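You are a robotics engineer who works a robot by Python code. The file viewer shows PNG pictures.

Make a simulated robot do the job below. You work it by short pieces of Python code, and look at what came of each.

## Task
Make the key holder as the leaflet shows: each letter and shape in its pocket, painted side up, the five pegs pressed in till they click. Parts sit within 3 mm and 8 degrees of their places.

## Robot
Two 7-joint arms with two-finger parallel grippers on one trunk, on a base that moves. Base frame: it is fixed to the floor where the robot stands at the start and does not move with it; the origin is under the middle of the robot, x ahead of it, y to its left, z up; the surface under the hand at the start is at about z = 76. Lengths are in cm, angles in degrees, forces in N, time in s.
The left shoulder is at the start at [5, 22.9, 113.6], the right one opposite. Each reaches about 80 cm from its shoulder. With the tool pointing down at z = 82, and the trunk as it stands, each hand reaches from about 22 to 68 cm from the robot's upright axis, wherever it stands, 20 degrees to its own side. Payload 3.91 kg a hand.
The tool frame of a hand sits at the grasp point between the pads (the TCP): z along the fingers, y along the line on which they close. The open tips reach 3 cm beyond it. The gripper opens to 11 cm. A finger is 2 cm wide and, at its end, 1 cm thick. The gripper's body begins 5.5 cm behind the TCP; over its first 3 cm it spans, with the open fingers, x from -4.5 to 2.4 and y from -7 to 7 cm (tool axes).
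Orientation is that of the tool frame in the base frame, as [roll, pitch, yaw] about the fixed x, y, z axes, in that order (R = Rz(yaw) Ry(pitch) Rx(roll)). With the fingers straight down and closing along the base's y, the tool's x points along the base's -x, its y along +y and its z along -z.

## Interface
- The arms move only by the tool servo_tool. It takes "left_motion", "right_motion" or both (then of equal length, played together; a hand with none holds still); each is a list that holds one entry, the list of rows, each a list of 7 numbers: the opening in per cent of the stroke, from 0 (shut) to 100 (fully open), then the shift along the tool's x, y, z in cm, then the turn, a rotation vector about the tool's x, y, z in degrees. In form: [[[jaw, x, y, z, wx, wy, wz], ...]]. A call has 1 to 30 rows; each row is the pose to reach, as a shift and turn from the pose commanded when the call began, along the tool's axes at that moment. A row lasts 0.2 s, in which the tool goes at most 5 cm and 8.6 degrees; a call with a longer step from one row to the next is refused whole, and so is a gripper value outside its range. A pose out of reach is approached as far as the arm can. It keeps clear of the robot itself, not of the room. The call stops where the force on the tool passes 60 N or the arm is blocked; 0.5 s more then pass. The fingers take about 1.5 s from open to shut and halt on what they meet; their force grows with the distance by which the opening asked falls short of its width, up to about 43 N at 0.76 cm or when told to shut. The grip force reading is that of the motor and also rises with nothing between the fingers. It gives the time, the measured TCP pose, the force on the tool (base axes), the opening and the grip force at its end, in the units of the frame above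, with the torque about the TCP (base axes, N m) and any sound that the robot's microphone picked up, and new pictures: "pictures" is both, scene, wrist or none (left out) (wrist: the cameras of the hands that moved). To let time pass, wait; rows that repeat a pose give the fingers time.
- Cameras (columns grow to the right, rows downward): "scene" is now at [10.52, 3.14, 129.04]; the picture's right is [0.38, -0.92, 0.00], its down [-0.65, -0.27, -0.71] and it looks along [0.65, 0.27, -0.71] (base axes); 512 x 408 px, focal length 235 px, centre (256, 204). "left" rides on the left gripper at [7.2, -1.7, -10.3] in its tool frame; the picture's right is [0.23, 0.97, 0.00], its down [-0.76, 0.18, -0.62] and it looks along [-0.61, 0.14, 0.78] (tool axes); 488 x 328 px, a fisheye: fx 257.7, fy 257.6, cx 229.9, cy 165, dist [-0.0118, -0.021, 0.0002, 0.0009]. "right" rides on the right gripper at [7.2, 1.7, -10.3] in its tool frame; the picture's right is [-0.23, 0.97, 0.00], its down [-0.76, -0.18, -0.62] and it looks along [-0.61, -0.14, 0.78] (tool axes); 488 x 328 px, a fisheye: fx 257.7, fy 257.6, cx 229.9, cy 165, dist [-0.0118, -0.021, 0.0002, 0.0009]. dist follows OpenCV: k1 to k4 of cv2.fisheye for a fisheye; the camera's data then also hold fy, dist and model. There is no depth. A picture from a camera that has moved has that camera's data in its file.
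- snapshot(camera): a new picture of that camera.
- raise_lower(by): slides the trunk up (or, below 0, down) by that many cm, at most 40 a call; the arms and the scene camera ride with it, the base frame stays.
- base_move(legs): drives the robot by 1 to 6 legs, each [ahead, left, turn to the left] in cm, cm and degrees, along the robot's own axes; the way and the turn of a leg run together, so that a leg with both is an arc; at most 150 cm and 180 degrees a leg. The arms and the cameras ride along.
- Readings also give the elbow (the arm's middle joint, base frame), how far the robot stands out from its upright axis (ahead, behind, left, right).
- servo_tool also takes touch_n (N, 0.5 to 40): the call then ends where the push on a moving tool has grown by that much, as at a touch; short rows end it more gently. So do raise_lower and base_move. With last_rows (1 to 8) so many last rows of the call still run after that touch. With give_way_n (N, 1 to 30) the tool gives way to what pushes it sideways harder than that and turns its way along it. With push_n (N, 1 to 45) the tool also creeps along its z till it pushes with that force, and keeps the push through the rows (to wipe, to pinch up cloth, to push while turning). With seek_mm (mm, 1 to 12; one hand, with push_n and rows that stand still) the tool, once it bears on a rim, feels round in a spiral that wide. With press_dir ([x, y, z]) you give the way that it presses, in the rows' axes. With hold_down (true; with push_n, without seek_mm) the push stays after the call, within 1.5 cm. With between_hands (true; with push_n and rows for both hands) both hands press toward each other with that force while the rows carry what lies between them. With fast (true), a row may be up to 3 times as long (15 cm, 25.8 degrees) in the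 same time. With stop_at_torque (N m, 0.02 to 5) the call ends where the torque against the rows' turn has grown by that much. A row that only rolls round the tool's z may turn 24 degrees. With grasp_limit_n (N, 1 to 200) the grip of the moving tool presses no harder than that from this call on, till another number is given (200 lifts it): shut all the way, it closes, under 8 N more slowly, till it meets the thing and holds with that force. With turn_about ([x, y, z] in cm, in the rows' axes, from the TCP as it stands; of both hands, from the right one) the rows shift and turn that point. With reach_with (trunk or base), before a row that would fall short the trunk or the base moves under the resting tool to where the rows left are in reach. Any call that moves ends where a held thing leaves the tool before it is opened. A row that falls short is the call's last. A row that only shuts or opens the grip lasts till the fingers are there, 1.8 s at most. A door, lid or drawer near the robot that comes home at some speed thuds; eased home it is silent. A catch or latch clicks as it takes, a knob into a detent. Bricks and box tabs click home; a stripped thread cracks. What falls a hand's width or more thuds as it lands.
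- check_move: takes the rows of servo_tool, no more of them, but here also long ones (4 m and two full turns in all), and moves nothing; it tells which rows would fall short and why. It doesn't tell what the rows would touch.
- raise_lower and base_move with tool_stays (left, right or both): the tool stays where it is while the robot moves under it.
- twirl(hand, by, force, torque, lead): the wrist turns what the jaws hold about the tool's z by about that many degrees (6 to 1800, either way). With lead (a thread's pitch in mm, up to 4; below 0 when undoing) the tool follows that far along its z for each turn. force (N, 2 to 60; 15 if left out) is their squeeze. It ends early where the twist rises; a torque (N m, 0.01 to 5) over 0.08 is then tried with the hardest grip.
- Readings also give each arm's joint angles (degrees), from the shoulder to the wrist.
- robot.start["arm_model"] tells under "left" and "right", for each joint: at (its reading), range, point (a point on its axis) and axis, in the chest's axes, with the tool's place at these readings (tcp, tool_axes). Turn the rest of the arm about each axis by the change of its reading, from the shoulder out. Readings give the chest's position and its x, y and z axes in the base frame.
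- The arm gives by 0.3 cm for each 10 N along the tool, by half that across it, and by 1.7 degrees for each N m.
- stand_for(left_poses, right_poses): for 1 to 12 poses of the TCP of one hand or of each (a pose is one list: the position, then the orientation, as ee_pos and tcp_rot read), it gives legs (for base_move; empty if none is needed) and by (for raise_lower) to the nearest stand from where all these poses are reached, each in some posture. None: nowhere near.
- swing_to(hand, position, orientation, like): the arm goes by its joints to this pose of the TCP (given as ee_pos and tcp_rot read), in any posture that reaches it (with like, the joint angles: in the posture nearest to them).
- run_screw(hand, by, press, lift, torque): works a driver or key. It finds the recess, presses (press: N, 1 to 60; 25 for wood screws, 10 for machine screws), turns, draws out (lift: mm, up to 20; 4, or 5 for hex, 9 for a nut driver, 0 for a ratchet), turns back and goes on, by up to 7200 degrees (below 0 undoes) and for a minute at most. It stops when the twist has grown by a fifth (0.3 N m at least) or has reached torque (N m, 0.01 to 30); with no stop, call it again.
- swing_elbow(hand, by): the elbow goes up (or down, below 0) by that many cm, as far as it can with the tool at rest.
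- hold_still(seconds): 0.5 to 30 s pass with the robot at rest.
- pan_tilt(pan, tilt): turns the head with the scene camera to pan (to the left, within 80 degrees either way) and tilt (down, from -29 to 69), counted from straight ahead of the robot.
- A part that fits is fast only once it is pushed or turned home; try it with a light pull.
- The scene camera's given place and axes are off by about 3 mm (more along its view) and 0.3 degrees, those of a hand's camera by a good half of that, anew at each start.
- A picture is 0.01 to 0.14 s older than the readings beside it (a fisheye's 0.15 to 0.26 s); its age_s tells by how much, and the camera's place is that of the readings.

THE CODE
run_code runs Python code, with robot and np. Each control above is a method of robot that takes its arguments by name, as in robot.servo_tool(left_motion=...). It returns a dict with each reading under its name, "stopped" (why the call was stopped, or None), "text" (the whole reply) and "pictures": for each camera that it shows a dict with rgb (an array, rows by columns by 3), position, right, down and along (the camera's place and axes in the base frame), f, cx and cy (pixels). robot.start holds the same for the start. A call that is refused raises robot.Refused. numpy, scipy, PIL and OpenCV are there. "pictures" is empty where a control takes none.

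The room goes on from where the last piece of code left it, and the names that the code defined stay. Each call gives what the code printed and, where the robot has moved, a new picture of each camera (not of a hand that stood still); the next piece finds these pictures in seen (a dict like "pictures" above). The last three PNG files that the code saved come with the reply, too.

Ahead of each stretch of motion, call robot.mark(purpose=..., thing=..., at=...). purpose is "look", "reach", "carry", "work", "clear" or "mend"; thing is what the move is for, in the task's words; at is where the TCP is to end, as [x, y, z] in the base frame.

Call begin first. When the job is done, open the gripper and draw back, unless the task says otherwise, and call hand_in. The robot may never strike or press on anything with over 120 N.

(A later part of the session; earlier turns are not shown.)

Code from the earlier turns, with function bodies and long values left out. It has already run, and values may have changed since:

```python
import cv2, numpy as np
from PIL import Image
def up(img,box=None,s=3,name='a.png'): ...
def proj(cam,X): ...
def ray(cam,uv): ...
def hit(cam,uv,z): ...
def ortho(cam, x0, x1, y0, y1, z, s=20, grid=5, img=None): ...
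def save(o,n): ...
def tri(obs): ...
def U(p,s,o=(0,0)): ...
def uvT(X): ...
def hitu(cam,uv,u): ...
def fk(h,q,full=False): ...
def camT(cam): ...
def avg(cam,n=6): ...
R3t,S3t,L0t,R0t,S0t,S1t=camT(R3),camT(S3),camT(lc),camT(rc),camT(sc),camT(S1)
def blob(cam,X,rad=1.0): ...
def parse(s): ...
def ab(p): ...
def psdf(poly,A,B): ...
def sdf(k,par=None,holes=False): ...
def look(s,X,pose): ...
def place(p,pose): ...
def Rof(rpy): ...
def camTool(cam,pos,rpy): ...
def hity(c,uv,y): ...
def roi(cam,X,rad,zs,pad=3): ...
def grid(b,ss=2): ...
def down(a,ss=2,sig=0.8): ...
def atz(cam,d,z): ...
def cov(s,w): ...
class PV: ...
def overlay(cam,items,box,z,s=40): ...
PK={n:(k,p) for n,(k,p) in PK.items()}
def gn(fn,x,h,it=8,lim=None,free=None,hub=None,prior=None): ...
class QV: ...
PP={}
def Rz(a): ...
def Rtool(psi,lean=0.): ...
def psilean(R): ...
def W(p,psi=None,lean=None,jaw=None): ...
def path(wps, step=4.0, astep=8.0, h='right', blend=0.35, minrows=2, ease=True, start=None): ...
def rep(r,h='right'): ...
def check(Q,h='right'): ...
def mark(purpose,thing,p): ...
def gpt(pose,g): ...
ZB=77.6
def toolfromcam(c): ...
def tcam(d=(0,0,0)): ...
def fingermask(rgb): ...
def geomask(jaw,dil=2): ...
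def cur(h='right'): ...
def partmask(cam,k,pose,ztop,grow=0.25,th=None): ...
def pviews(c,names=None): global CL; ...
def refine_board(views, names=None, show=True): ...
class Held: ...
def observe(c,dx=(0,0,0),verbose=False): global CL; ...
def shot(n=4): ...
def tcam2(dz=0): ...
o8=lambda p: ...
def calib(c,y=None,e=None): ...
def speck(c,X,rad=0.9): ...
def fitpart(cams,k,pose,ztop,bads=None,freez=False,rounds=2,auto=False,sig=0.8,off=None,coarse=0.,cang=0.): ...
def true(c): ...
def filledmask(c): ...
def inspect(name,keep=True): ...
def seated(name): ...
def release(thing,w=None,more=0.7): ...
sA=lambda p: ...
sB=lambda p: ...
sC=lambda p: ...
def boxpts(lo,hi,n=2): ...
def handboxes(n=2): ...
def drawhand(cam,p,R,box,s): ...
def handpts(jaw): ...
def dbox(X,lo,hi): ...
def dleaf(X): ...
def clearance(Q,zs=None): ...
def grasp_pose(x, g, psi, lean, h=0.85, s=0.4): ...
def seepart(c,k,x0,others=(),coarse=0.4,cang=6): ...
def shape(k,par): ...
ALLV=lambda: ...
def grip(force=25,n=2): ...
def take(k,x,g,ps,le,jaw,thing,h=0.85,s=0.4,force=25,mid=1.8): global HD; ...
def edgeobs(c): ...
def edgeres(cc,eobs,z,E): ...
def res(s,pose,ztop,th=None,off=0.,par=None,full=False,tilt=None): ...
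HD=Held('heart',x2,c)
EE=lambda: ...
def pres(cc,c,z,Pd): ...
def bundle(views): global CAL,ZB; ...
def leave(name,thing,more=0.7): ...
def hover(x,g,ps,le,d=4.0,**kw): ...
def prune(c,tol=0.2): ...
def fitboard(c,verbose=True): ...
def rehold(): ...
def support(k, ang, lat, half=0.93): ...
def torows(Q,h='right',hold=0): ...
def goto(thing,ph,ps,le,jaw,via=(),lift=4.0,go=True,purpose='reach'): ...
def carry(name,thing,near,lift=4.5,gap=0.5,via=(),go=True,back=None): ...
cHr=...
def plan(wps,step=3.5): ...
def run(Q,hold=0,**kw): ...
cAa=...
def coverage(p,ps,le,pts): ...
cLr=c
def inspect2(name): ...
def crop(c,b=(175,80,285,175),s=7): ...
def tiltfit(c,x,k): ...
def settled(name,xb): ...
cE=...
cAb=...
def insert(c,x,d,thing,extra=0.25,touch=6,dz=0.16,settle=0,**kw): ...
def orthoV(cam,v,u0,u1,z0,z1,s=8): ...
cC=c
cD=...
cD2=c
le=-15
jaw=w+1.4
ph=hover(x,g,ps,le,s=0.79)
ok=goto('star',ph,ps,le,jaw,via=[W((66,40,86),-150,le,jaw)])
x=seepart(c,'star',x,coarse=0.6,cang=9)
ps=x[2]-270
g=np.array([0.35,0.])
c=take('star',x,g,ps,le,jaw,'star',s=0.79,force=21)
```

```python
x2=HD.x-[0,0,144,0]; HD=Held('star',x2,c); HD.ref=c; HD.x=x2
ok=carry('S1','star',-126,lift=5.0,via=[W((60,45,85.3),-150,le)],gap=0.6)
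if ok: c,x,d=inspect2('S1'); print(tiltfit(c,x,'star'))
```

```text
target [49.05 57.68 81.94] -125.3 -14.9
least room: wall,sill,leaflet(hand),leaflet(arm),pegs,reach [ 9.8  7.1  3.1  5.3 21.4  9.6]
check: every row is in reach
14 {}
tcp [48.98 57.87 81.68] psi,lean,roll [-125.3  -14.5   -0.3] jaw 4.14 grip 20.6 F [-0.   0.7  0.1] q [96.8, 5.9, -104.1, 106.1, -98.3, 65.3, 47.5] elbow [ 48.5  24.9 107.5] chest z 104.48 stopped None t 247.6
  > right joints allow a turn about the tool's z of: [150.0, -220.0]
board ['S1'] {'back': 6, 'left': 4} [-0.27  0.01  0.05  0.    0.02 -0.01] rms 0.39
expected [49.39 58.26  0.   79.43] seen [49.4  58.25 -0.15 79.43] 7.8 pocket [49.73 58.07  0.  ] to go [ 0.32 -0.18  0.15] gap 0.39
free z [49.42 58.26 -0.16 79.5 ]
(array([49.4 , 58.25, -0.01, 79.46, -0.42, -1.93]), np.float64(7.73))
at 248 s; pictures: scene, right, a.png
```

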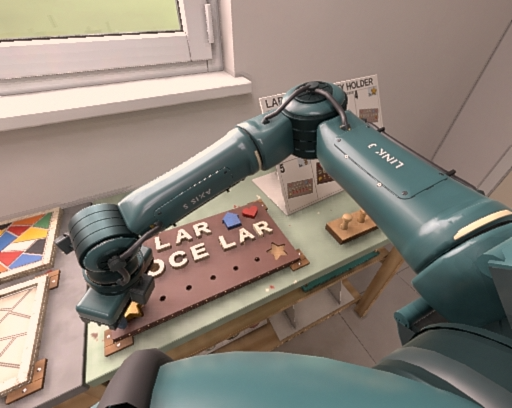

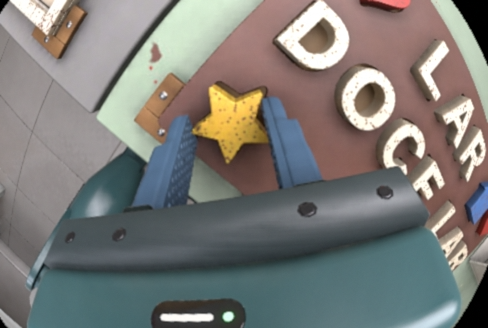

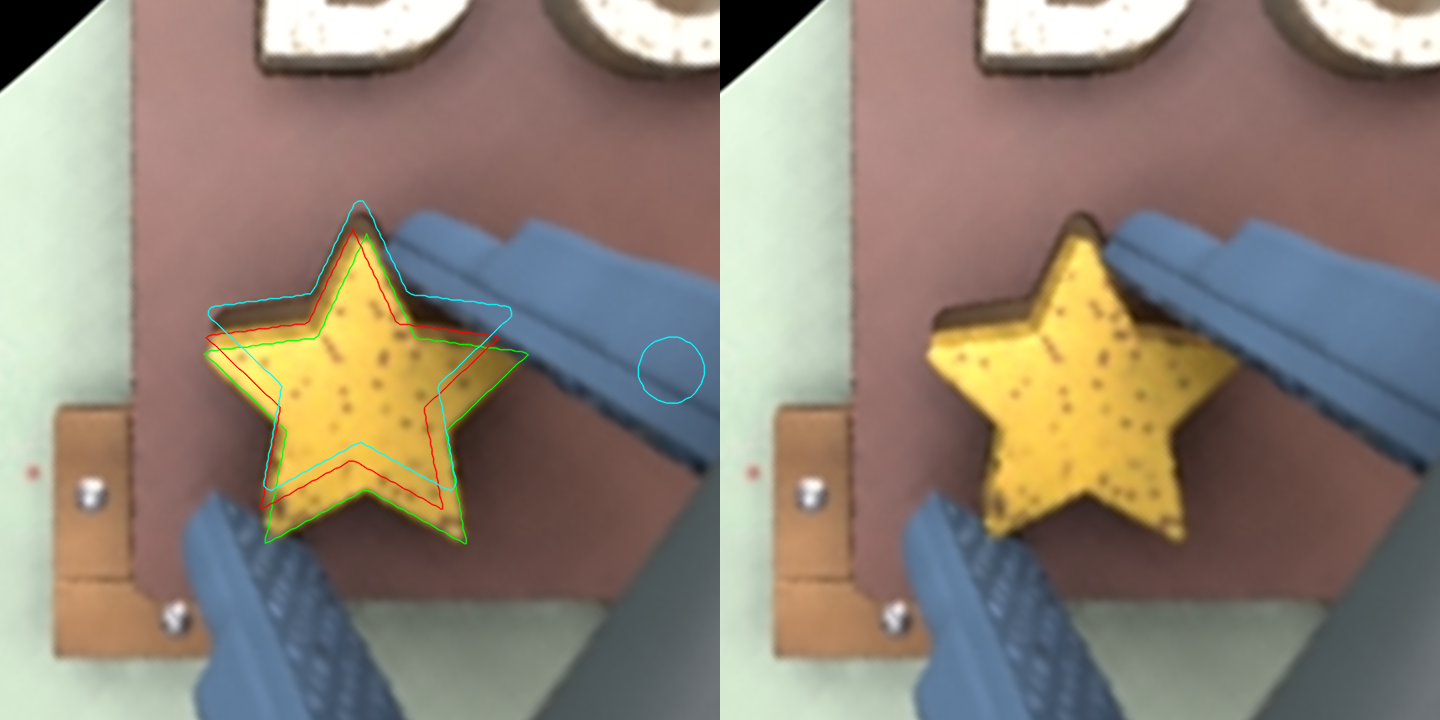

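```python
print(EE()); 
for n in ['D','O','C']:
    k,p=PK[n]; xx,e=fitpart([c],k,p,ZB+1.03,[geomask(c['jaw'],1)]); print(n,(xx[:3]-p).round(2),round(e,1))
o=ortho(c,44.5,47.5,53,57,ZB,100,grid=0).astype(float); gr=(o[...,0]-o[...,1])[:,100:300].mean(1); i=np.argmin(np.diff(cv2.GaussianBlur(gr[:,None],(1,0),0,sigmaY=3)[:,0])); print('front edge u',47.5-(i+1)/100)
o=ortho(c,50,54,61,63,ZB,100,grid=0).astype(float); gr=(o[...,0]-o[...,1]).mean(0); i=np.argmax(np.diff(cv2.GaussianBlur(gr[:,None],(1,0),0,sigmaY=3)[:,0])); print('left edge v',63-(i+1)/100)
```

```text
{'back': (np.float64(66.89486969328576), np.float64(6.263400126329878e-06)), 'front': (np.float64(45.887808093921144), np.float64(6.263400126329878e-06)), 'left': (np.float64(61.87804516600694), np.float64(-6.263400126329878e-06)), 'right': (np.float64(23.885447428159523), np.float64(-6.263400126329878e-06))}
D [ 0.   -0.03 -0.2 ] 6.2
O [-0.12 -0.12 -1.62] 6.4
C [-0.07 -0.07 -0.36] 6.7
front edge u 45.73
left edge v 61.87
at 248 s; pictures: none, as the robot has not moved
```

```python
d2=np.array([0.2,-0.19,0.1])
r=insert(c,x,d2,'star',settle=1)
c,x,d=seated('S1'); print(tiltfit(c,x,'star'))
```

```text
tcp [49.06 57.57 80.96] psi,lean,roll [-125.4  -14.6   -0.2] jaw 4.14 grip 21.2 F [-0.4 -0.9  0.8] q [96.0, 6.2, -104.8, 105.9, -99.3, 64.7, 47.3] elbow [ 48.1  24.7 107.4] chest z 104.48 stopped stopped in row 10 (right hand): the force on the tool changed by as much as was asked; the commanded pose now lies on the row's line, as far along as the tool got t 250.2
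  > right joints allow a turn about the tool's z of: [130.0, -220.0]
  > stopped in row 10 (right hand): the force on the tool changed by as much as was asked; the commanded pose now lies on the row's line, as far along as the tool got
mean F None torque [0.01, 0.01, 0.0]
board [] {'back': 6, 'left': 5} [-0.03  0.07 -0.01  0.02  0.01 -0.  ] rms 0.11
expected [49.72 58.02 -0.12 78.65] seen [49.74 58.01 -0.19 78.65] 7.8 pocket [49.73 58.07  0.  ] to go [-0.01  0.06  0.19] gap -0.39
sunk 0.39
(array([49.74, 58.01, -0.21, 78.69,  0.41, -0.64]), np.float64(7.76))
at 250 s; pictures: scene, right, a.png
```

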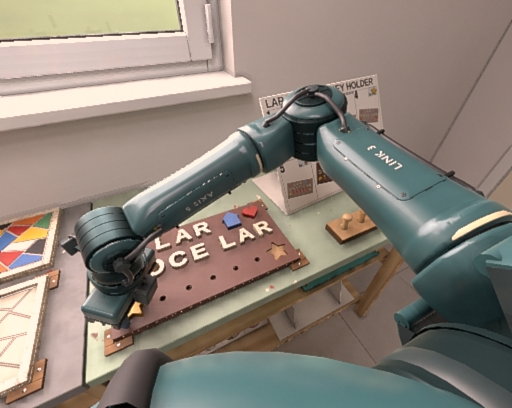

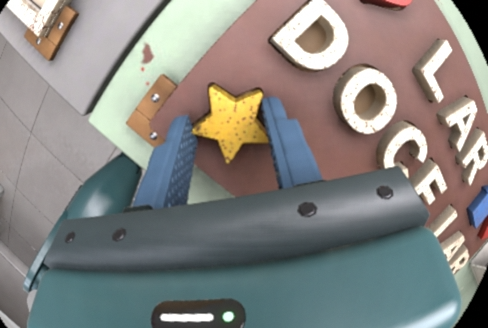

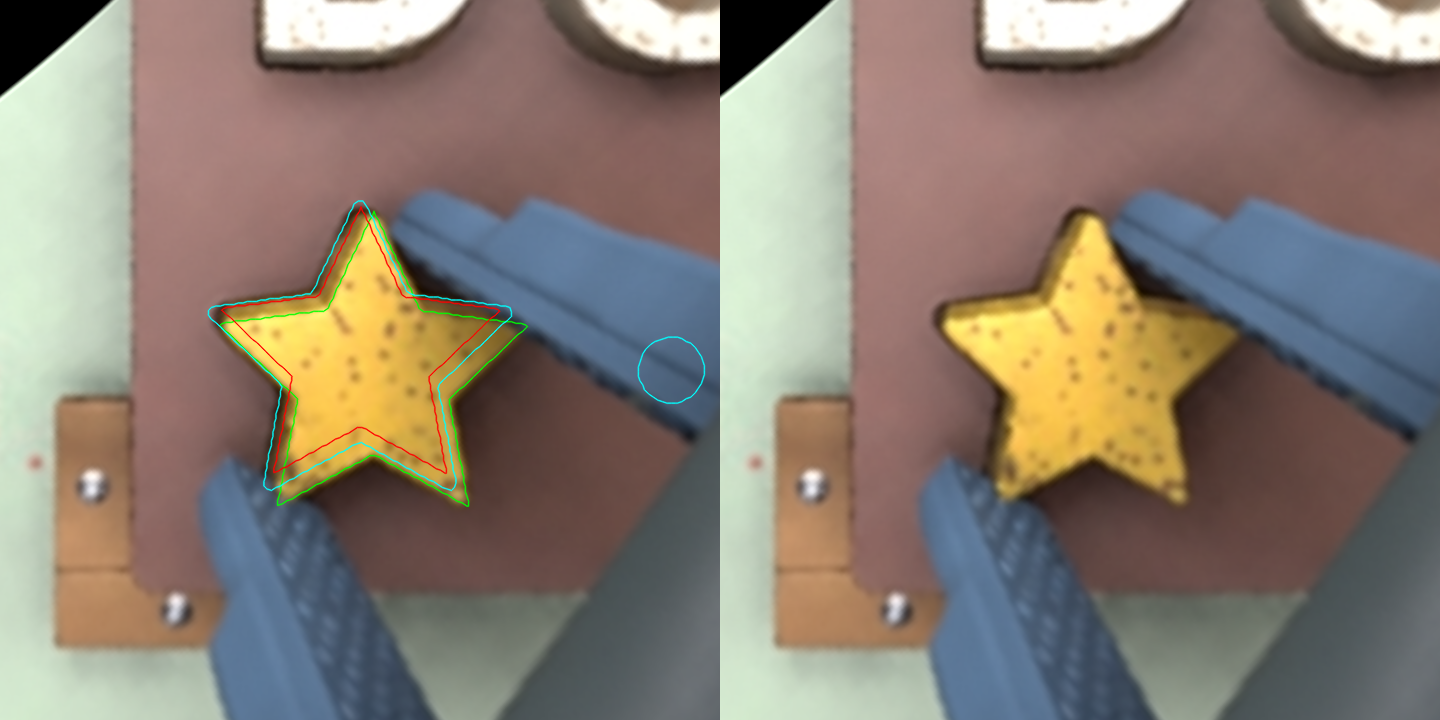

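```python
leave('S1','star',more=1.0)
cs=settled('S1',x)
x=PP['Sb'].copy(); le=-29; ps=x[2]-90-144
ang=ps+90-x[2]; g,w=support('star',ang,0,half=0.98); g=g/np.linalg.norm(g)*0.35; jaw=5.7; print(ang,g,w)
ph=hover(x,g,ps,le,s=0.5); print(ph,ps)
Qg=np.array([np.r_[grasp_pose(x,g,ps,le,s=0.5),ps,le,jaw]]); clearance(Qg)
goto('star',ph,ps,le,jaw,via=[W((69,39,85.5),-185,-25,jaw)],go=False)
```

```text
tcp [49.07 57.65 80.99] psi,lean,roll [-124.9  -14.6   -0.2] jaw 5.14 grip 0.0 F [-0.2  0.9  0. ] q [95.9, 6.3, -104.8, 105.9, -99.2, 64.7, 46.6] elbow [ 48.1  24.7 107.4] chest z 104.48 stopped None t 251.2
  > right joints allow a turn about the tool's z of: [130.0, -220.0]
after release S1 [ 0.08 -0.04 -0.02  1.18] 8.6
-144.0 [-0.28315595 -0.20572484] 4.27022296256368
[80.65666176 27.66376237 83.1932109 ] -215.0388662085353
least room: wall,sill,leaflet(hand),leaflet(arm),pegs,reach [ 3.9  5.3  7.9  7.3 26.8  3.1]
least room: wall,sill,leaflet(hand),leaflet(arm),pegs,reach [ 5.5  3.6  6.1  8.6 25.5  4.9]
check: every row is in reach
15 {}
at 251 s; pictures: scene, right
```

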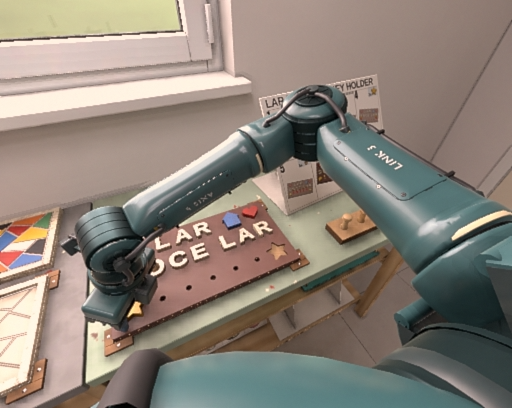

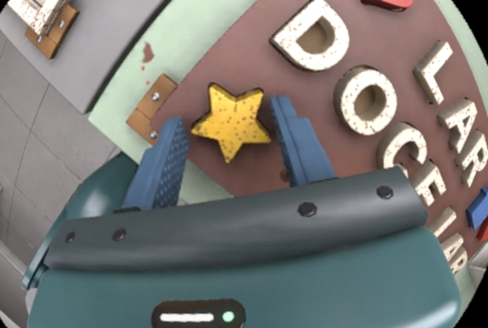

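```python
ok=goto('star',ph,ps,le,jaw,via=[W((69,39,85.5),-185,-25,jaw)])
if ok:
    c=shot(); cSb=c
    x=seepart(c,'star',x,coarse=0.6,cang=9); up(c['rgb'],s=2,name='b.png'); print(tiltfit(c,x,'star'))
```

```text
least room: wall,sill,leaflet(hand),leaflet(arm),pegs,reach [ 5.5  3.6  6.1  8.6 25.5  4.9]
check: every row is in reach
15 {}
tcp [80.57 27.43 83.16] psi,lean,roll [144.8 -29.2   0.2] jaw 5.62 grip 0.1 F [ 0.   0.1 -0.3] q [93.3, 18.9, -108.1, 55.1, -106.5, 69.3, 77.5] elbow [ 47.3  17.8 105.6] chest z 104.47 stopped None t 254.8
  > right joints allow a turn about the tool's z of: [100.0, -250.0]
part [83.71 26.28 19.4  77.47] 5.4
(array([83.79, 26.31, 19.29, 77.17, -1.16,  2.3 ]), np.float64(5.29))
at 255 s; pictures: scene, right, a.png, b.png
```

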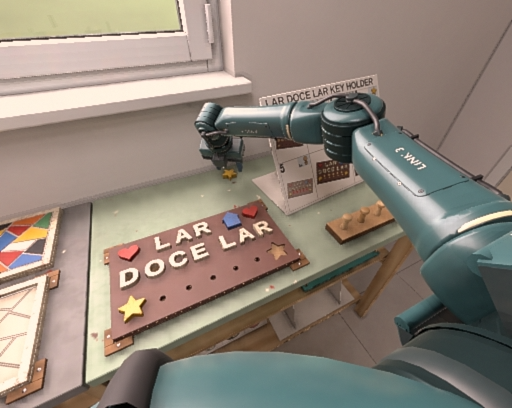

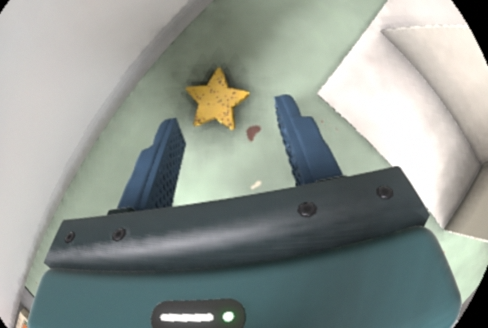

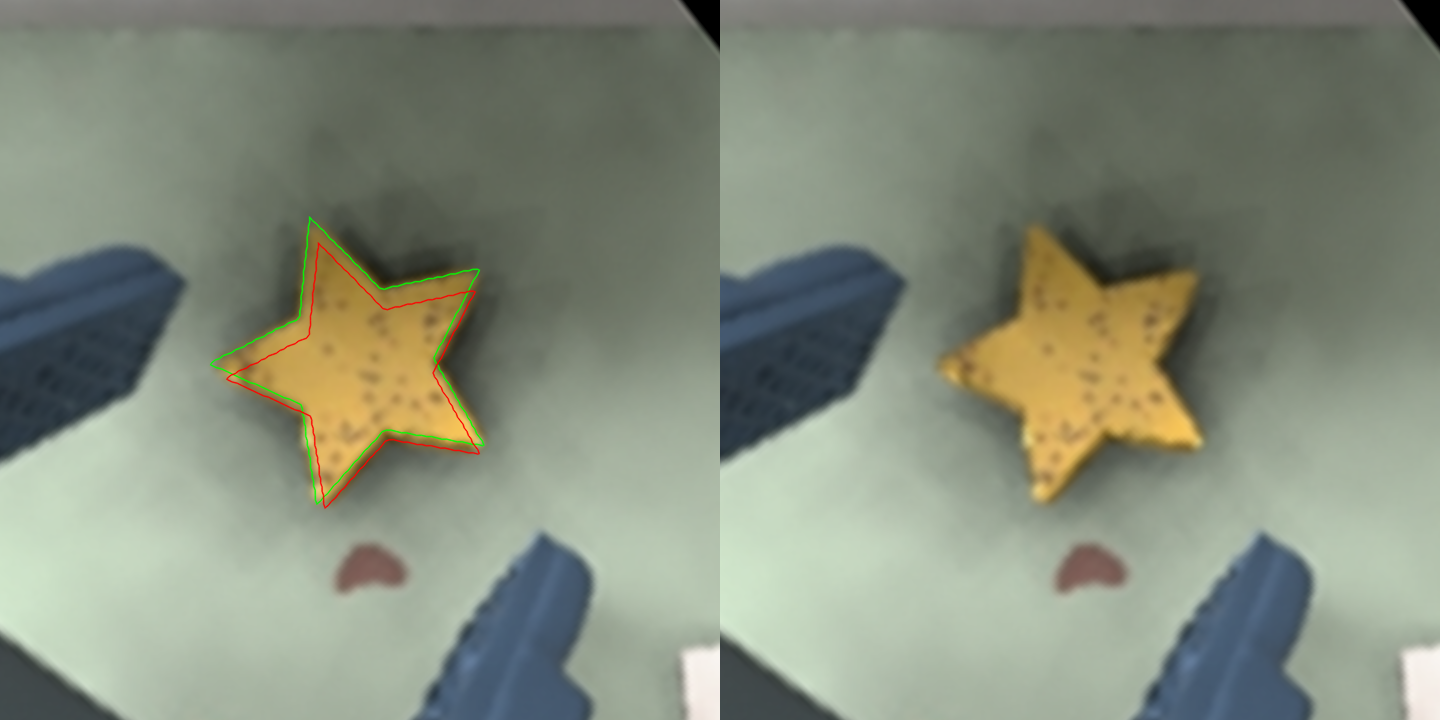

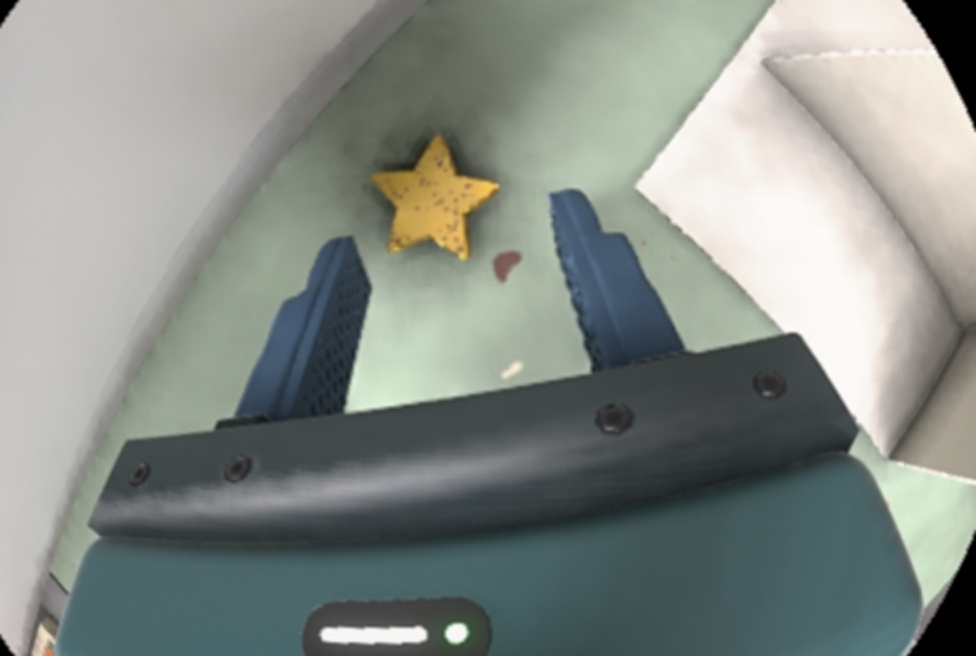

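```python
PP['Sb']=x; ps=x[2]-234
c=take('star',x,g,ps,le,jaw,'star',s=0.5,h=0.88,force=21); cSb2=c
print(tiltfit(c,HD.x,'star'))
```

```text
least room: wall,sill,leaflet(hand),leaflet(arm),pegs,reach [ 3.6  3.7  6.3  7.3 26.7  2.8]
tcp [82.58 26.68 79.77] psi,lean,roll [145.2 -29.1   0.1] jaw 5.62 grip 0.1 F [-1.   0.  -0.1] q [88.2, 14.2, -107.6, 42.6, -106.0, 64.5, 71.2] elbow [ 48.   20.3 102.9] chest z 104.47 stopped None t 257.1
  > right joints allow a turn about the tool's z of: [100.0, -240.0]
tcp [82.62 26.74 79.79] psi,lean,roll [145.2 -28.6   0.1] jaw 4.16 grip 21.5 F [-0.1 -0.8 -0.8] q [88.1, 13.9, -107.3, 41.9, -105.4, 64.8, 70.4] elbow [ 48.1  20.7 102.7] chest z 104.47 stopped None t 258.7
  > right joints allow a turn about the tool's z of: [100.0, -240.0]
part [83.68 26.29 17.31 77.47] 5.4
moved [-0.03  0.01 -2.09  0.  ] in hand [-0.12 -0.24  2.58]
(array([83.68, 26.32, 17.21, 77.46, -4.59, -0.21]), np.float64(5.32))
at 259 s; pictures: scene, right, a.png
```

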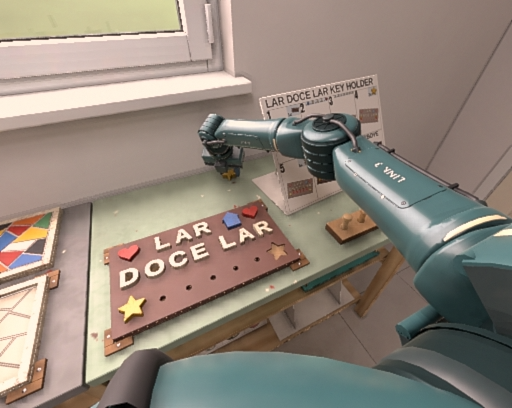

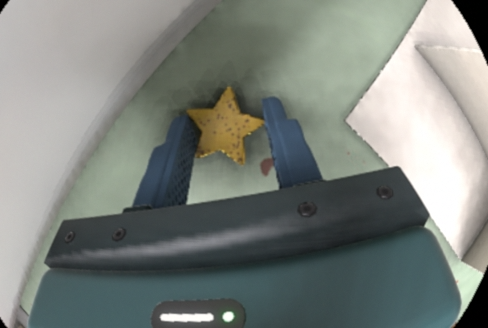

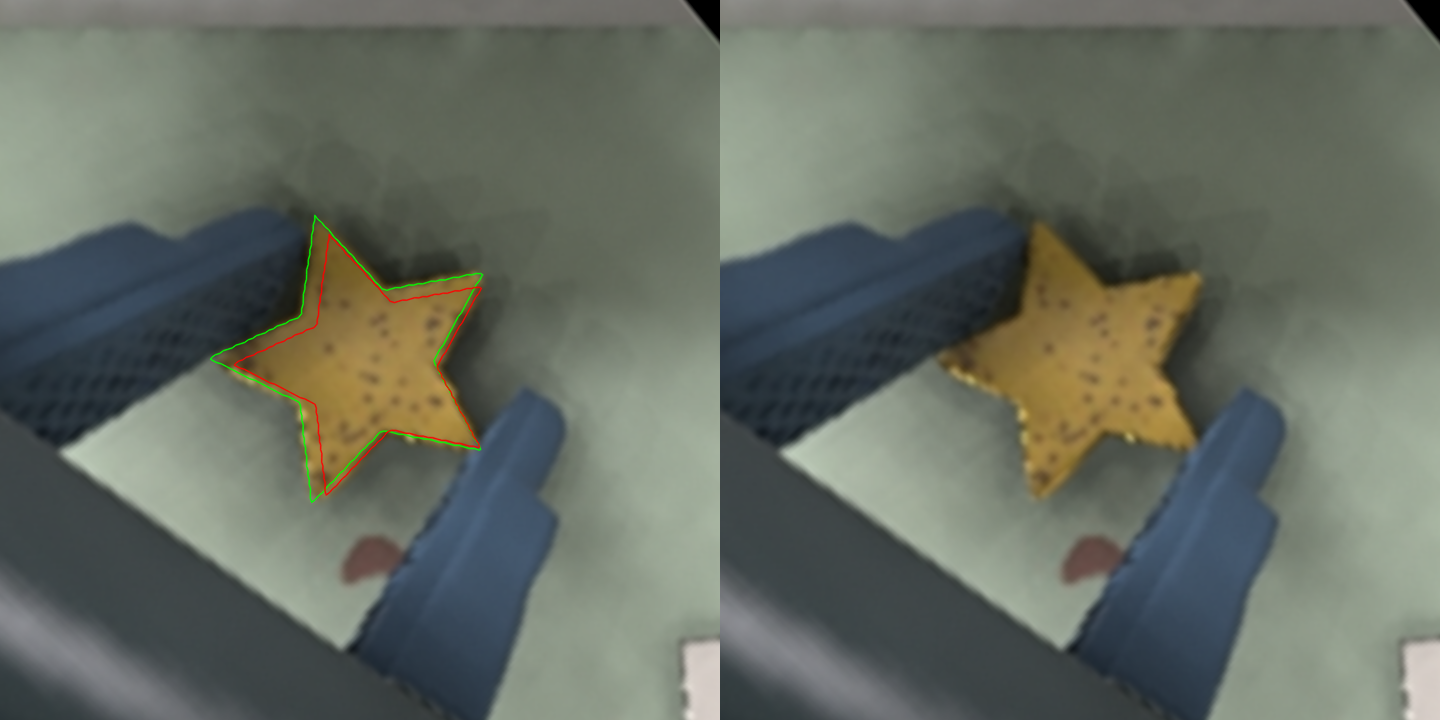

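```python
ok=carry('S2','star',-232,lift=5.0,via=[W((64,31,85.3),-224,le)],gap=0.7)
if ok: c,x,d=inspect2('S2'); print(tiltfit(c,x,'star'))
```

```text
target [48.91 28.32 82.06] -232.1 -28.6
least room: wall,sill,leaflet(hand),leaflet(arm),pegs,reach [ 4.7  3.6  4.5  7.9 13.2  3.5]
check: every row is in reach
13 {}
tcp [49.01 28.19 81.89] psi,lean,roll [128.2 -28.7   0.2] jaw 4.16 grip 20.8 F [ 0.1 -0.7  0.9] q [101.0, 41.9, -114.9, 133.3, -113.5, 94.6, 143.9] elbow [ 40.9   6.7 108.3] chest z 104.48 stopped None t 262.0
  > right joints allow a turn about the tool's z of: [30.0, -320.0]
board ['P5'] {'right': 11} [-0.04  0.12 -0.15  0.01  0.01  0.03] rms 0.2
expected [49.86 27.58  0.3  79.43] seen [49.85 27.59  0.44 79.43] 6.5 pocket [49.78 27.58  0.  ] to go [-0.06 -0.01 -0.44] gap 0.39
free z [49.84 27.58  0.46 79.48]
(array([49.85, 27.61,  0.11, 79.42, -4.14,  1.61]), np.float64(6.38))
at 262 s; pictures: scene, right, a.png
```

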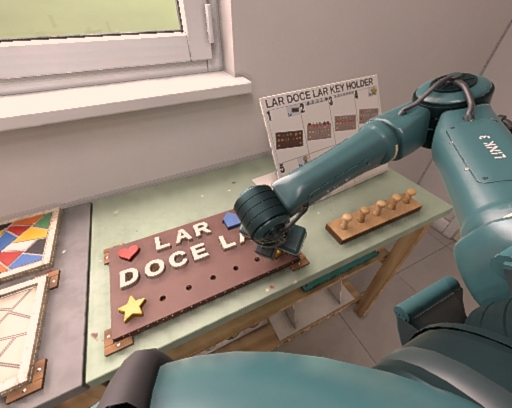

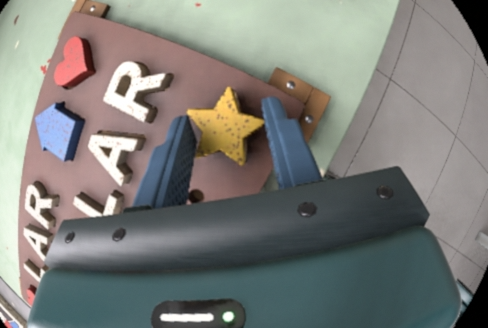

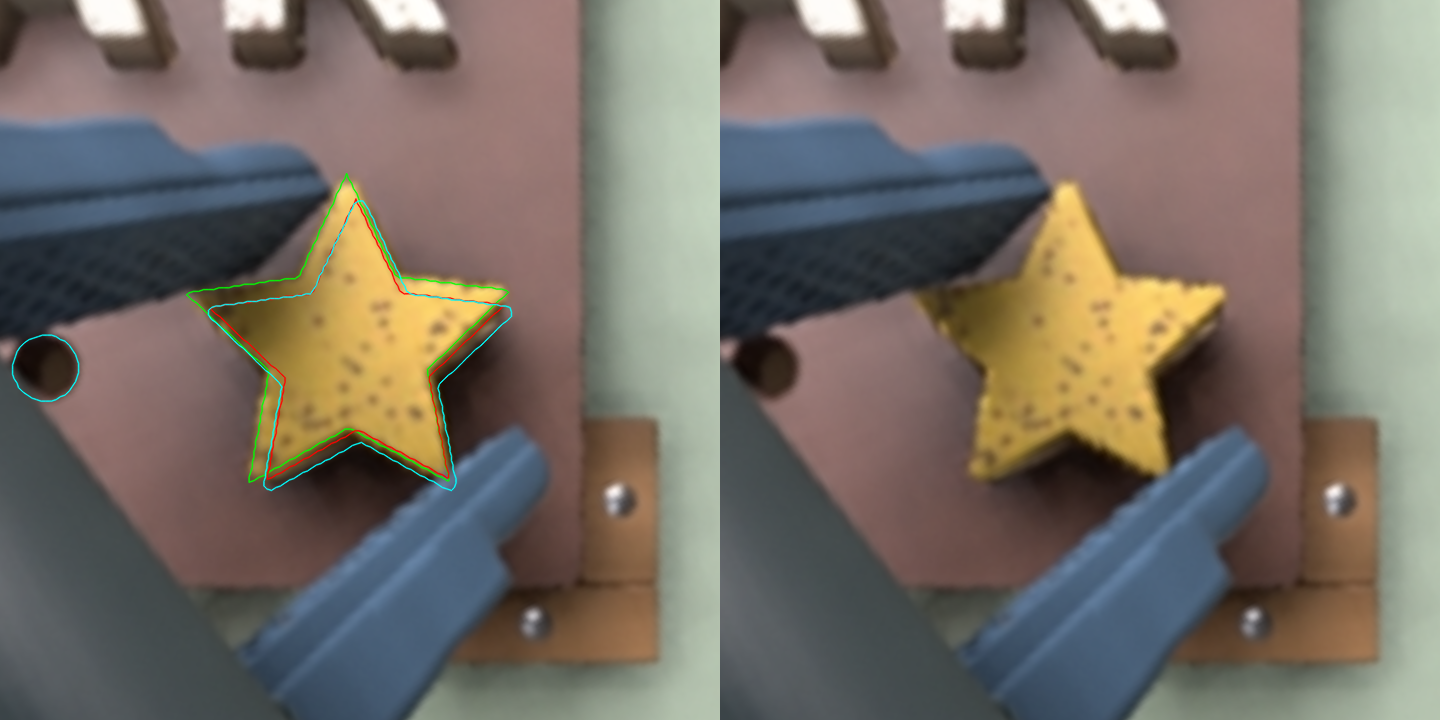

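```python
d2=np.array([-0.03,0.0,-0.25])
r=insert(c,x,d2,'star')
c,x,d=seated('S2'); print(tiltfit(c,x,'star'))
```

```text
tcp [48.85 28.24 80.93] psi,lean,roll [128.  -28.9   0.1] jaw 4.16 grip 20.8 F [ 0.3  0.2 -0.6] q [99.5, 41.4, -115.7, 132.8, -115.3, 94.4, 144.8] elbow [ 41.4   7.  107.5] chest z 104.47 stopped stopped in row 10 (right hand): the force on the tool changed by as much as was asked; the commanded pose now lies on the row's line, as far along as the tool got t 264.6
  > right joints allow a turn about the tool's z of: [30.0, -320.0]
  > stopped in row 10 (right hand): the force on the tool changed by as much as was asked; the commanded pose now lies on the row's line, as far along as the tool got
mean F None torque [0.02, 0.03, 0.01]
board ['P5'] {'right': 12} [ 0.    0.11 -0.17  0.01  0.    0.01] rms 0.19
expected [49.74 27.6   0.12 78.45] seen [49.73 27.61  0.45 78.45] 6.6 pocket [49.78 27.58  0.  ] to go [ 0.06 -0.03 -0.45] gap -0.59
sunk 0.59
(array([49.73, 27.6 ,  0.68, 78.53,  2.12,  4.43]), np.float64(6.5))
at 265 s; pictures: scene, right, a.png
```

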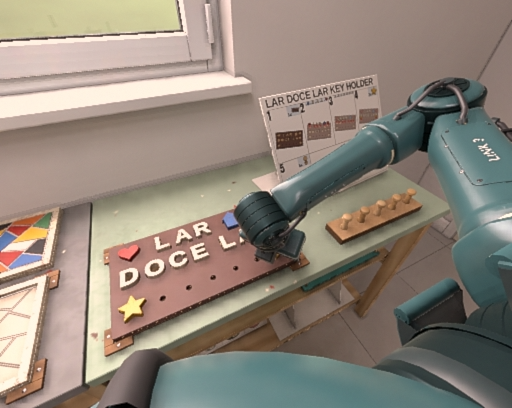

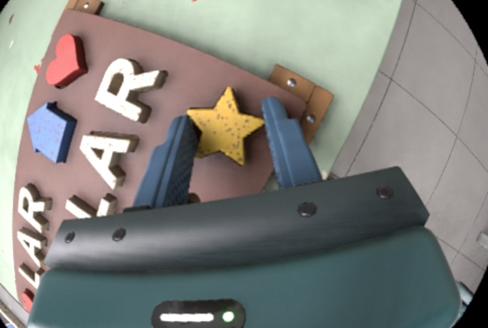

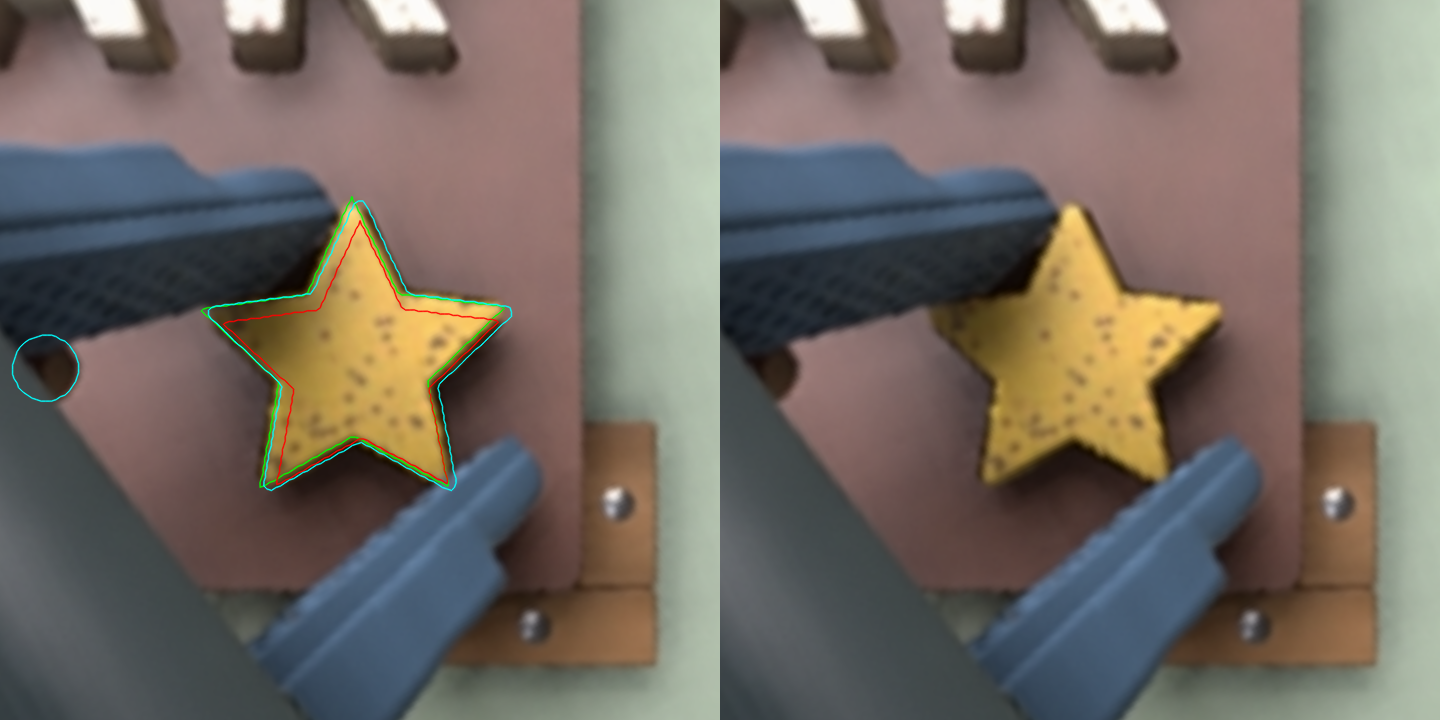

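```python
leave('S2','star',more=1.1)
cs=settled('S2',x)
views={'cAa':cAa,'cE':cE,'cAb':cAb,'cLr':cLr,'cHr':cHr,'cC':cC,'cD':cD,'cD2':cD2,'R0t':R0t}
ims=[]
for n,v in views.items():
    im=v['rgb'].copy(); cv2.putText(im,n,(5,320),0,.6,(255,0,0),2); ims.append(im); print(n,np.round(v['position'],1))
save(np.vstack([np.hstack(ims[i:i+3]) for i in (0,3,6)]),'a.png')
```

```text
tcp [48.85 28.24 80.94] psi,lean,roll [128.  -28.9   0.1] jaw 5.26 grip 0.0 F [ 0.7 -0.5  0.3] q [99.5, 41.4, -115.7, 132.8, -115.3, 94.4, 144.8] elbow [ 41.4   6.9 107.7] chest z 104.48 stopped None t 265.6
  > right joints allow a turn about the tool's z of: [30.0, -320.0]
after release S2 [-0.01  0.02  0.27  0.86] 6.9
cAa [ 62.8 -12.1  93.9]
cE [ 61.6 -15.5  94. ]
cAb [ 54.1 -24.3  93.9]
cLr [48.9 21.6 93.9]
cHr [51.3 10.1 93.9]
cC [58.1  5.  95.3]
cD [52.2  1.5 95. ]
cD2 [51.2  1.5 91.3]
R0t [ 34.7  -2.6 113.3]
at 266 s; pictures: scene, right, a.png
```

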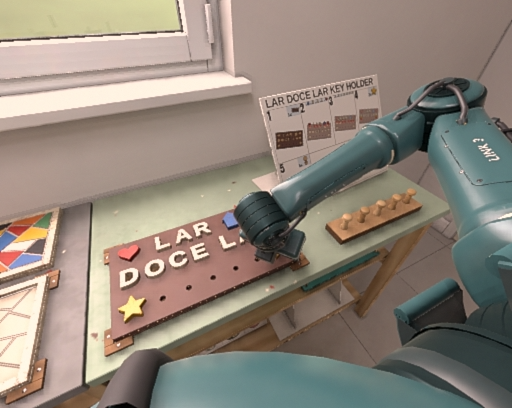

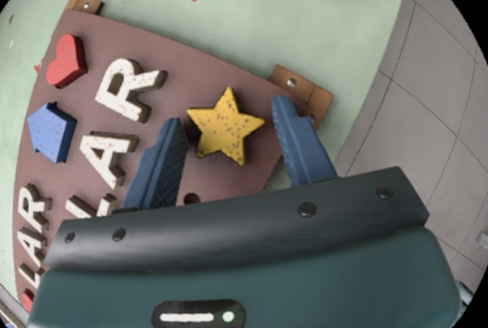

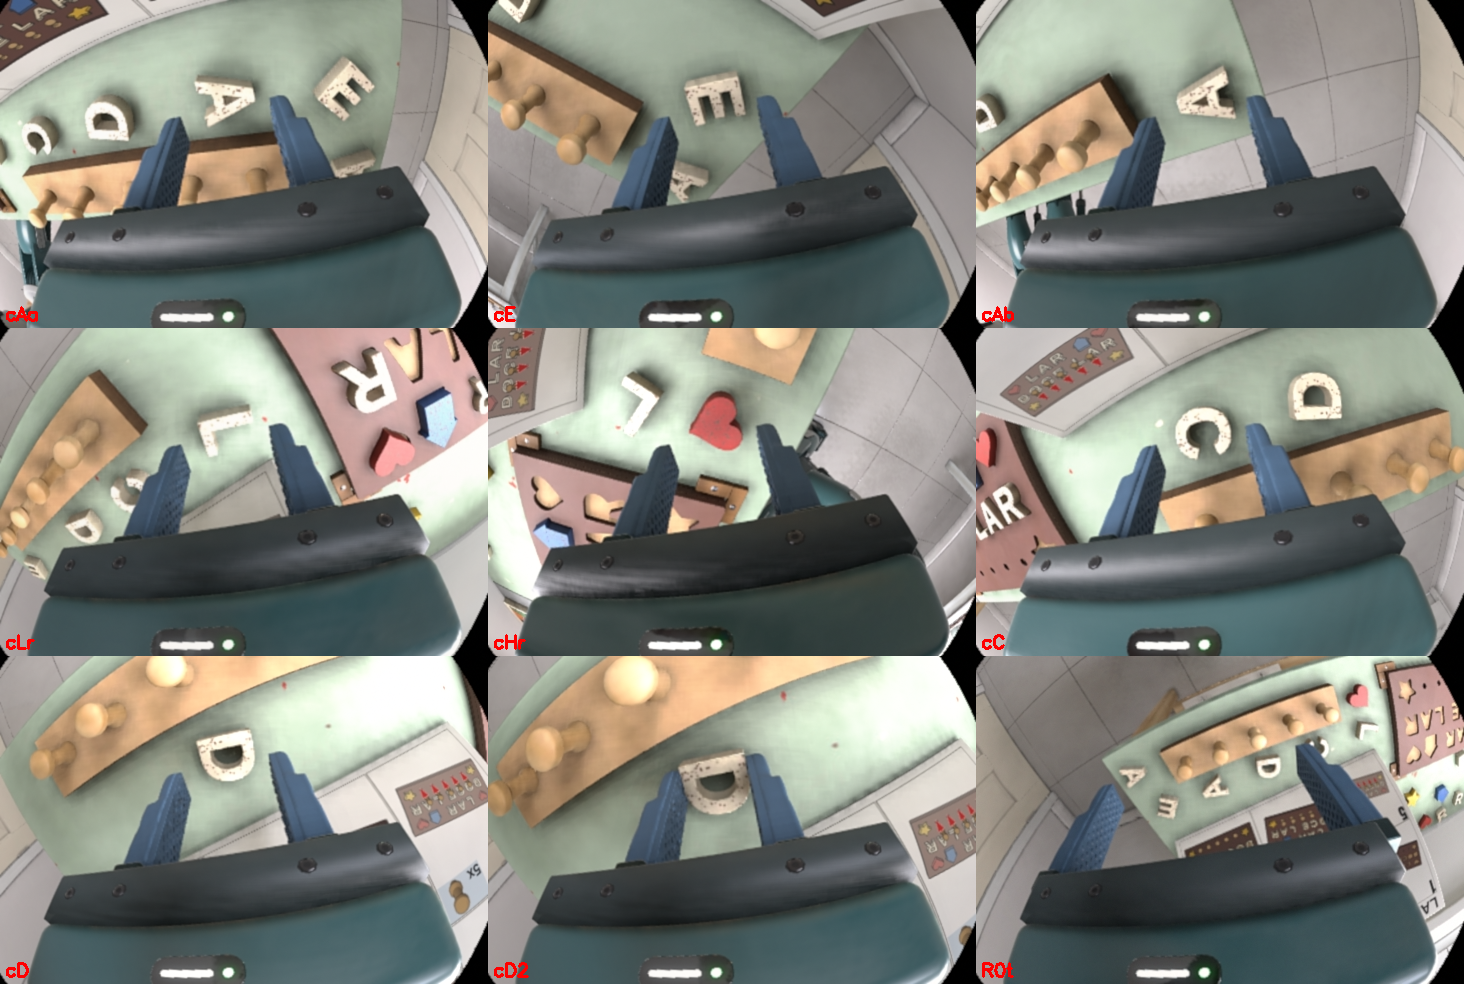

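```python
def sideview(c,p,half=2.5,z0=76.5,z1=84.5,s=50):
    # picture as seen along the line of sight, centred on the vertical axis at p; rows are heights on that axis
    d=np.r_[p[:2]-c['position'][:2],0]; d/=np.linalg.norm(d); rt=np.array([d[1],-d[0],0])
    zs=z1-(np.arange(int((z1-z0)*s))+.5)/s; ts=-half+(np.arange(int(2*half*s))+.5)/s
    X=np.r_[p[:2],0]+ts[None,:,None]*rt+zs[:,None,None]*np.array([0,0,1.])
    uv=proj(c,X).astype(np.float32); return cv2.remap(c['rgb'],uv[...,0],uv[...,1],cv2.INTER_CUBIC)
def lookat(c,X,half=3.2,s=55):
    d=X-c['position']; L=np.linalg.norm(d); d/=L; rt=np.cross(d,[0,0,1.]); rt/=np.linalg.norm(rt); dn=np.cross(d,rt)
    t=-half+(np.arange(int(2*half*s))+.5)/s
    P=X+t[None,:,None]*rt+t[:,None,None]*dn; uv=proj(c,P).astype(np.float32)
    o=cv2.remap(c['rgb'],uv[...,0],uv[...,1],cv2.INTER_CUBIC)
    vc=dict(position=c['position'],right=rt,down=dn,along=d,f=L*s,cx=half*s-.5,cy=half*s-.5,rgb=o,el=np.degrees(np.arcsin(-d[2])))
    return vc
PG={i:np.array([48.7,v]) for i,v in enumerate((9.6,4.1,-1.4,-6.9,-12.5))}
sel=[('cAa',0),('cAa',1),('cE',4),('cE',3),('cAb',4),('cAb',3),('cLr',0),('cLr',1),('cC',3),('cD',3),('cD2',3),('cD',4)]
VC=[lookat(views[n],np.r_[PG[i],80.]) for n,i in sel]
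ims=[]
for (n,i),v in zip(sel,VC):
    im=v['rgb'].copy(); cv2.putText(im,'%s %d el%d'%(n,i,v['el']),(5,20),0,.6,(255,0,0),2); ims.append(im)
save(np.vstack([np.hstack(ims[i:i+4]) for i in (0,4,8)]),'a.png')
```

```text
at 266 s; pictures: a.png
```

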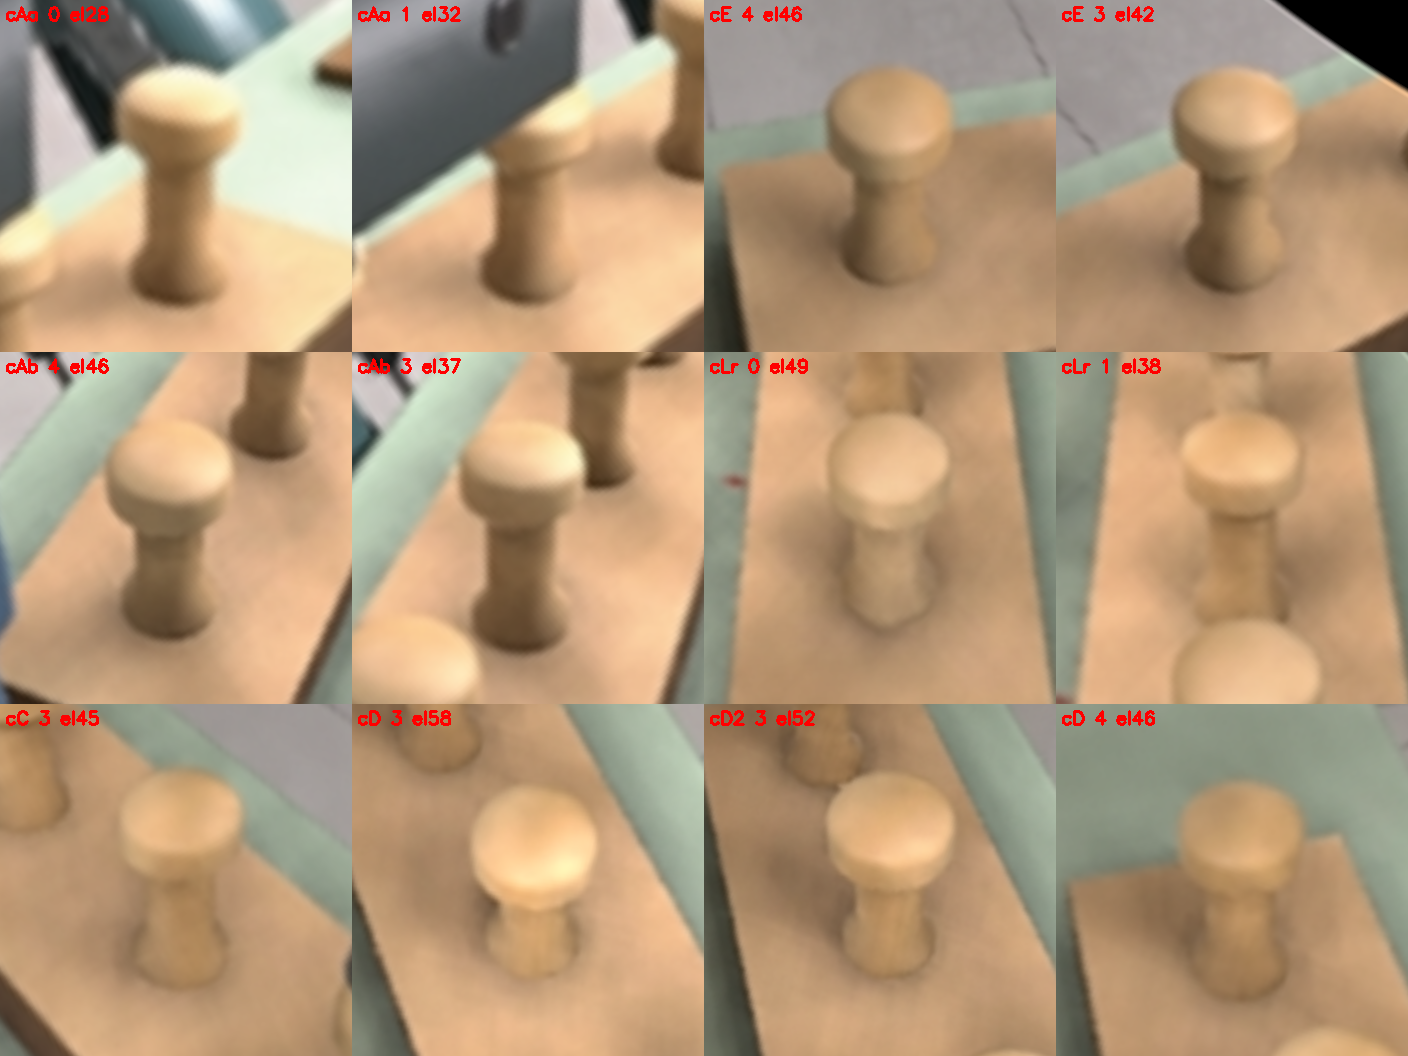

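```python
PROF=np.array([(0.0,0.88),(0.25,0.88),(1.0,0.6),(2.4,0.6),(3.0,1.05),(3.65,1.05),(4.0,0.65),(4.15,0.0)])
def pegsil(vc,p,prof=None,ax=(0,0,1.),ss=1,shape=None):
    prof=PROF if prof is None else prof; ax=np.array(ax,float); ax/=np.linalg.norm(ax); e1=np.cross(ax,[0,1.,0]); e1/=np.linalg.norm(e1); e2=np.cross(ax,e1)
    t=np.linspace(0,2*np.pi,40,endpoint=False); ring=np.cos(t)[:,None]*e1+np.sin(t)[:,None]*e2
    H,Wd=vc['rgb'].shape[:2]; m=np.zeros((H*ss,Wd*ss),np.uint8)
    R_=[(proj(vc,p+h*ax+r*ring)+.5)*ss-.5 for h,r in prof]
    for a,b in zip(R_[:-1],R_[1:]): cv2.fillConvexPoly(m,(cv2.convexHull(np.vstack([a,b]).astype(np.float32))*16).astype(np.int32),255,8,4)
    return m,R_
def drawpeg(vc,p,prof=None,ax=(0,0,1.),col=(0,0,255),rings=(),im=None):
    m,R_=pegsil(vc,p,prof,ax); im=vc['rgb'].copy() if im is None else im; cs,_=cv2.findContours(m,cv2.RETR_EXTERNAL,cv2.CHAIN_APPROX_NONE)
    for c_ in cs:
        for q in c_[::3,0]: im[q[1],q[0]]=col
    for i in rings:
        for q in R_[i]: cv2.circle(im,tuple(np.round(q).astype(int)),0,(255,0,0),1)
    return im
# triangulate foot fronts and head centres
def ctr(n,i,uv): return (VC[sel.index((n,i))],np.array(uv,float))
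for i,obs in {4:[ctr('cE',4,(889-704,124)),ctr('cAb',4,(170,476-352)),ctr('cD',4,(1242-1056,836-704))],
              3:[ctr('cE',3,(1235-1056,121)),ctr('cAb',3,(522-352,473-352)),ctr('cC',3,(182,824-704)),ctr('cD',3,(534-352,847-704)),ctr('cD2',3,(891-704,830-704))],
              0:[ctr('cAa',0,(179,118)),ctr('cLr',0,(888-704,470-352))]}.items():
    X,e=tri(obs); print(i,X.round(2),e)
```

```text
4 [ 48.55 -12.35  81.15] [array([-3.2, -0.9]), array([ 1.3, -1.5]), array([-0.2,  2.3])]
3 [48.58 -6.86 81.23] [array([-5.2, -2. ]), array([-0.1, -3.4]), array([0.2, 4.5]), array([ 0.7, -4.8]), array([-4.2,  5.5])]
0 [48.68  9.49 81.27] [array([-7.8, -3.4]), array([-7.5,  4.5])]
at 266 s; pictures: none, as the robot has not moved
```

```python
def pegedge(vc,p,prof=None,ax=(0,0,1.),hmin=-9,hmax=9,bad=None):
    # mean colour step across the model's outline
    m,R_=pegsil(vc,p,prof,ax,ss=2); m=cv2.resize(m,None,fx=.5,fy=.5,interpolation=cv2.INTER_AREA).astype(np.float32)/255
    m=cv2.GaussianBlur(m,(0,0),1.5); gx=cv2.Sobel(m,cv2.CV_32F,1,0); gy=cv2.Sobel(m,cv2.CV_32F,0,1)
    if 'g' not in vc:
        I=cv2.GaussianBlur(vc['rgb'].astype(np.float32),(0,0),1.5); vc['g']=(cv2.Sobel(I,cv2.CV_32F,1,0),cv2.Sobel(I,cv2.CV_32F,0,1))
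    w=np.hypot(gx,gy); s=np.linalg.norm(vc['g'][0]*gx[...,None]+vc['g'][1]*gy[...,None],axis=2)
    k=(w>1e-2)&(~bad if bad is not None else True)
    return (np.sqrt(s[k]/w[k])*w[k]).sum()/w[k].sum()
from scipy.optimize import minimize
PROF=np.array([(0.0,0.88),(0.25,0.88),(1.0,0.6),(2.4,0.6),(2.95,1.05),(3.6,1.05),(3.9,0.65),(4.05,0.0)])
res=[]
for (n,i),v in zip(sel,VC):
    f=lambda y:-pegedge(v,np.r_[y,77.9])
    y0=PG[i]+[-0.1,0]; best=min([y0+[a,b] for a in(-.2,0,.2) for b in(-.2,0,.2)],key=f)
    r=minimize(f,best,method='Nelder-Mead',options=dict(xatol=.01,fatol=.002,initial_simplex=best+np.array([[0,0],[.1,0],[0,.1]])))
    res.append(r.x); print(n,i,r.x.round(2),round(-r.fun,2))
ims=[drawpeg(v,np.r_[y,77.9],rings=(5,4)) for v,y in zip(VC,res)]
save(np.vstack([np.hstack(ims[i:i+4]) for i in (0,4,8)]),'a.png')
```

```text
cAa 0 [48.63  9.78] 8.12
cAa 1 [48.86  3.96] 6.17
cE 4 [ 48.71 -12.37] 5.44
cE 3 [48.75 -6.9 ] 6.45
cAb 4 [ 48.59 -12.59] 6.79
cAb 3 [48.63 -7.09] 7.45
cLr 0 [48.56  9.28] 5.48
cLr 1 [48.5   3.76] 4.82
cC 3 [48.56 -6.84] 4.82
cD 3 [48.63 -6.8 ] 6.31
cD2 3 [48.49 -7.01] 6.52
cD 4 [ 48.6  -12.38] 4.53
at 266 s; pictures: a.png
```

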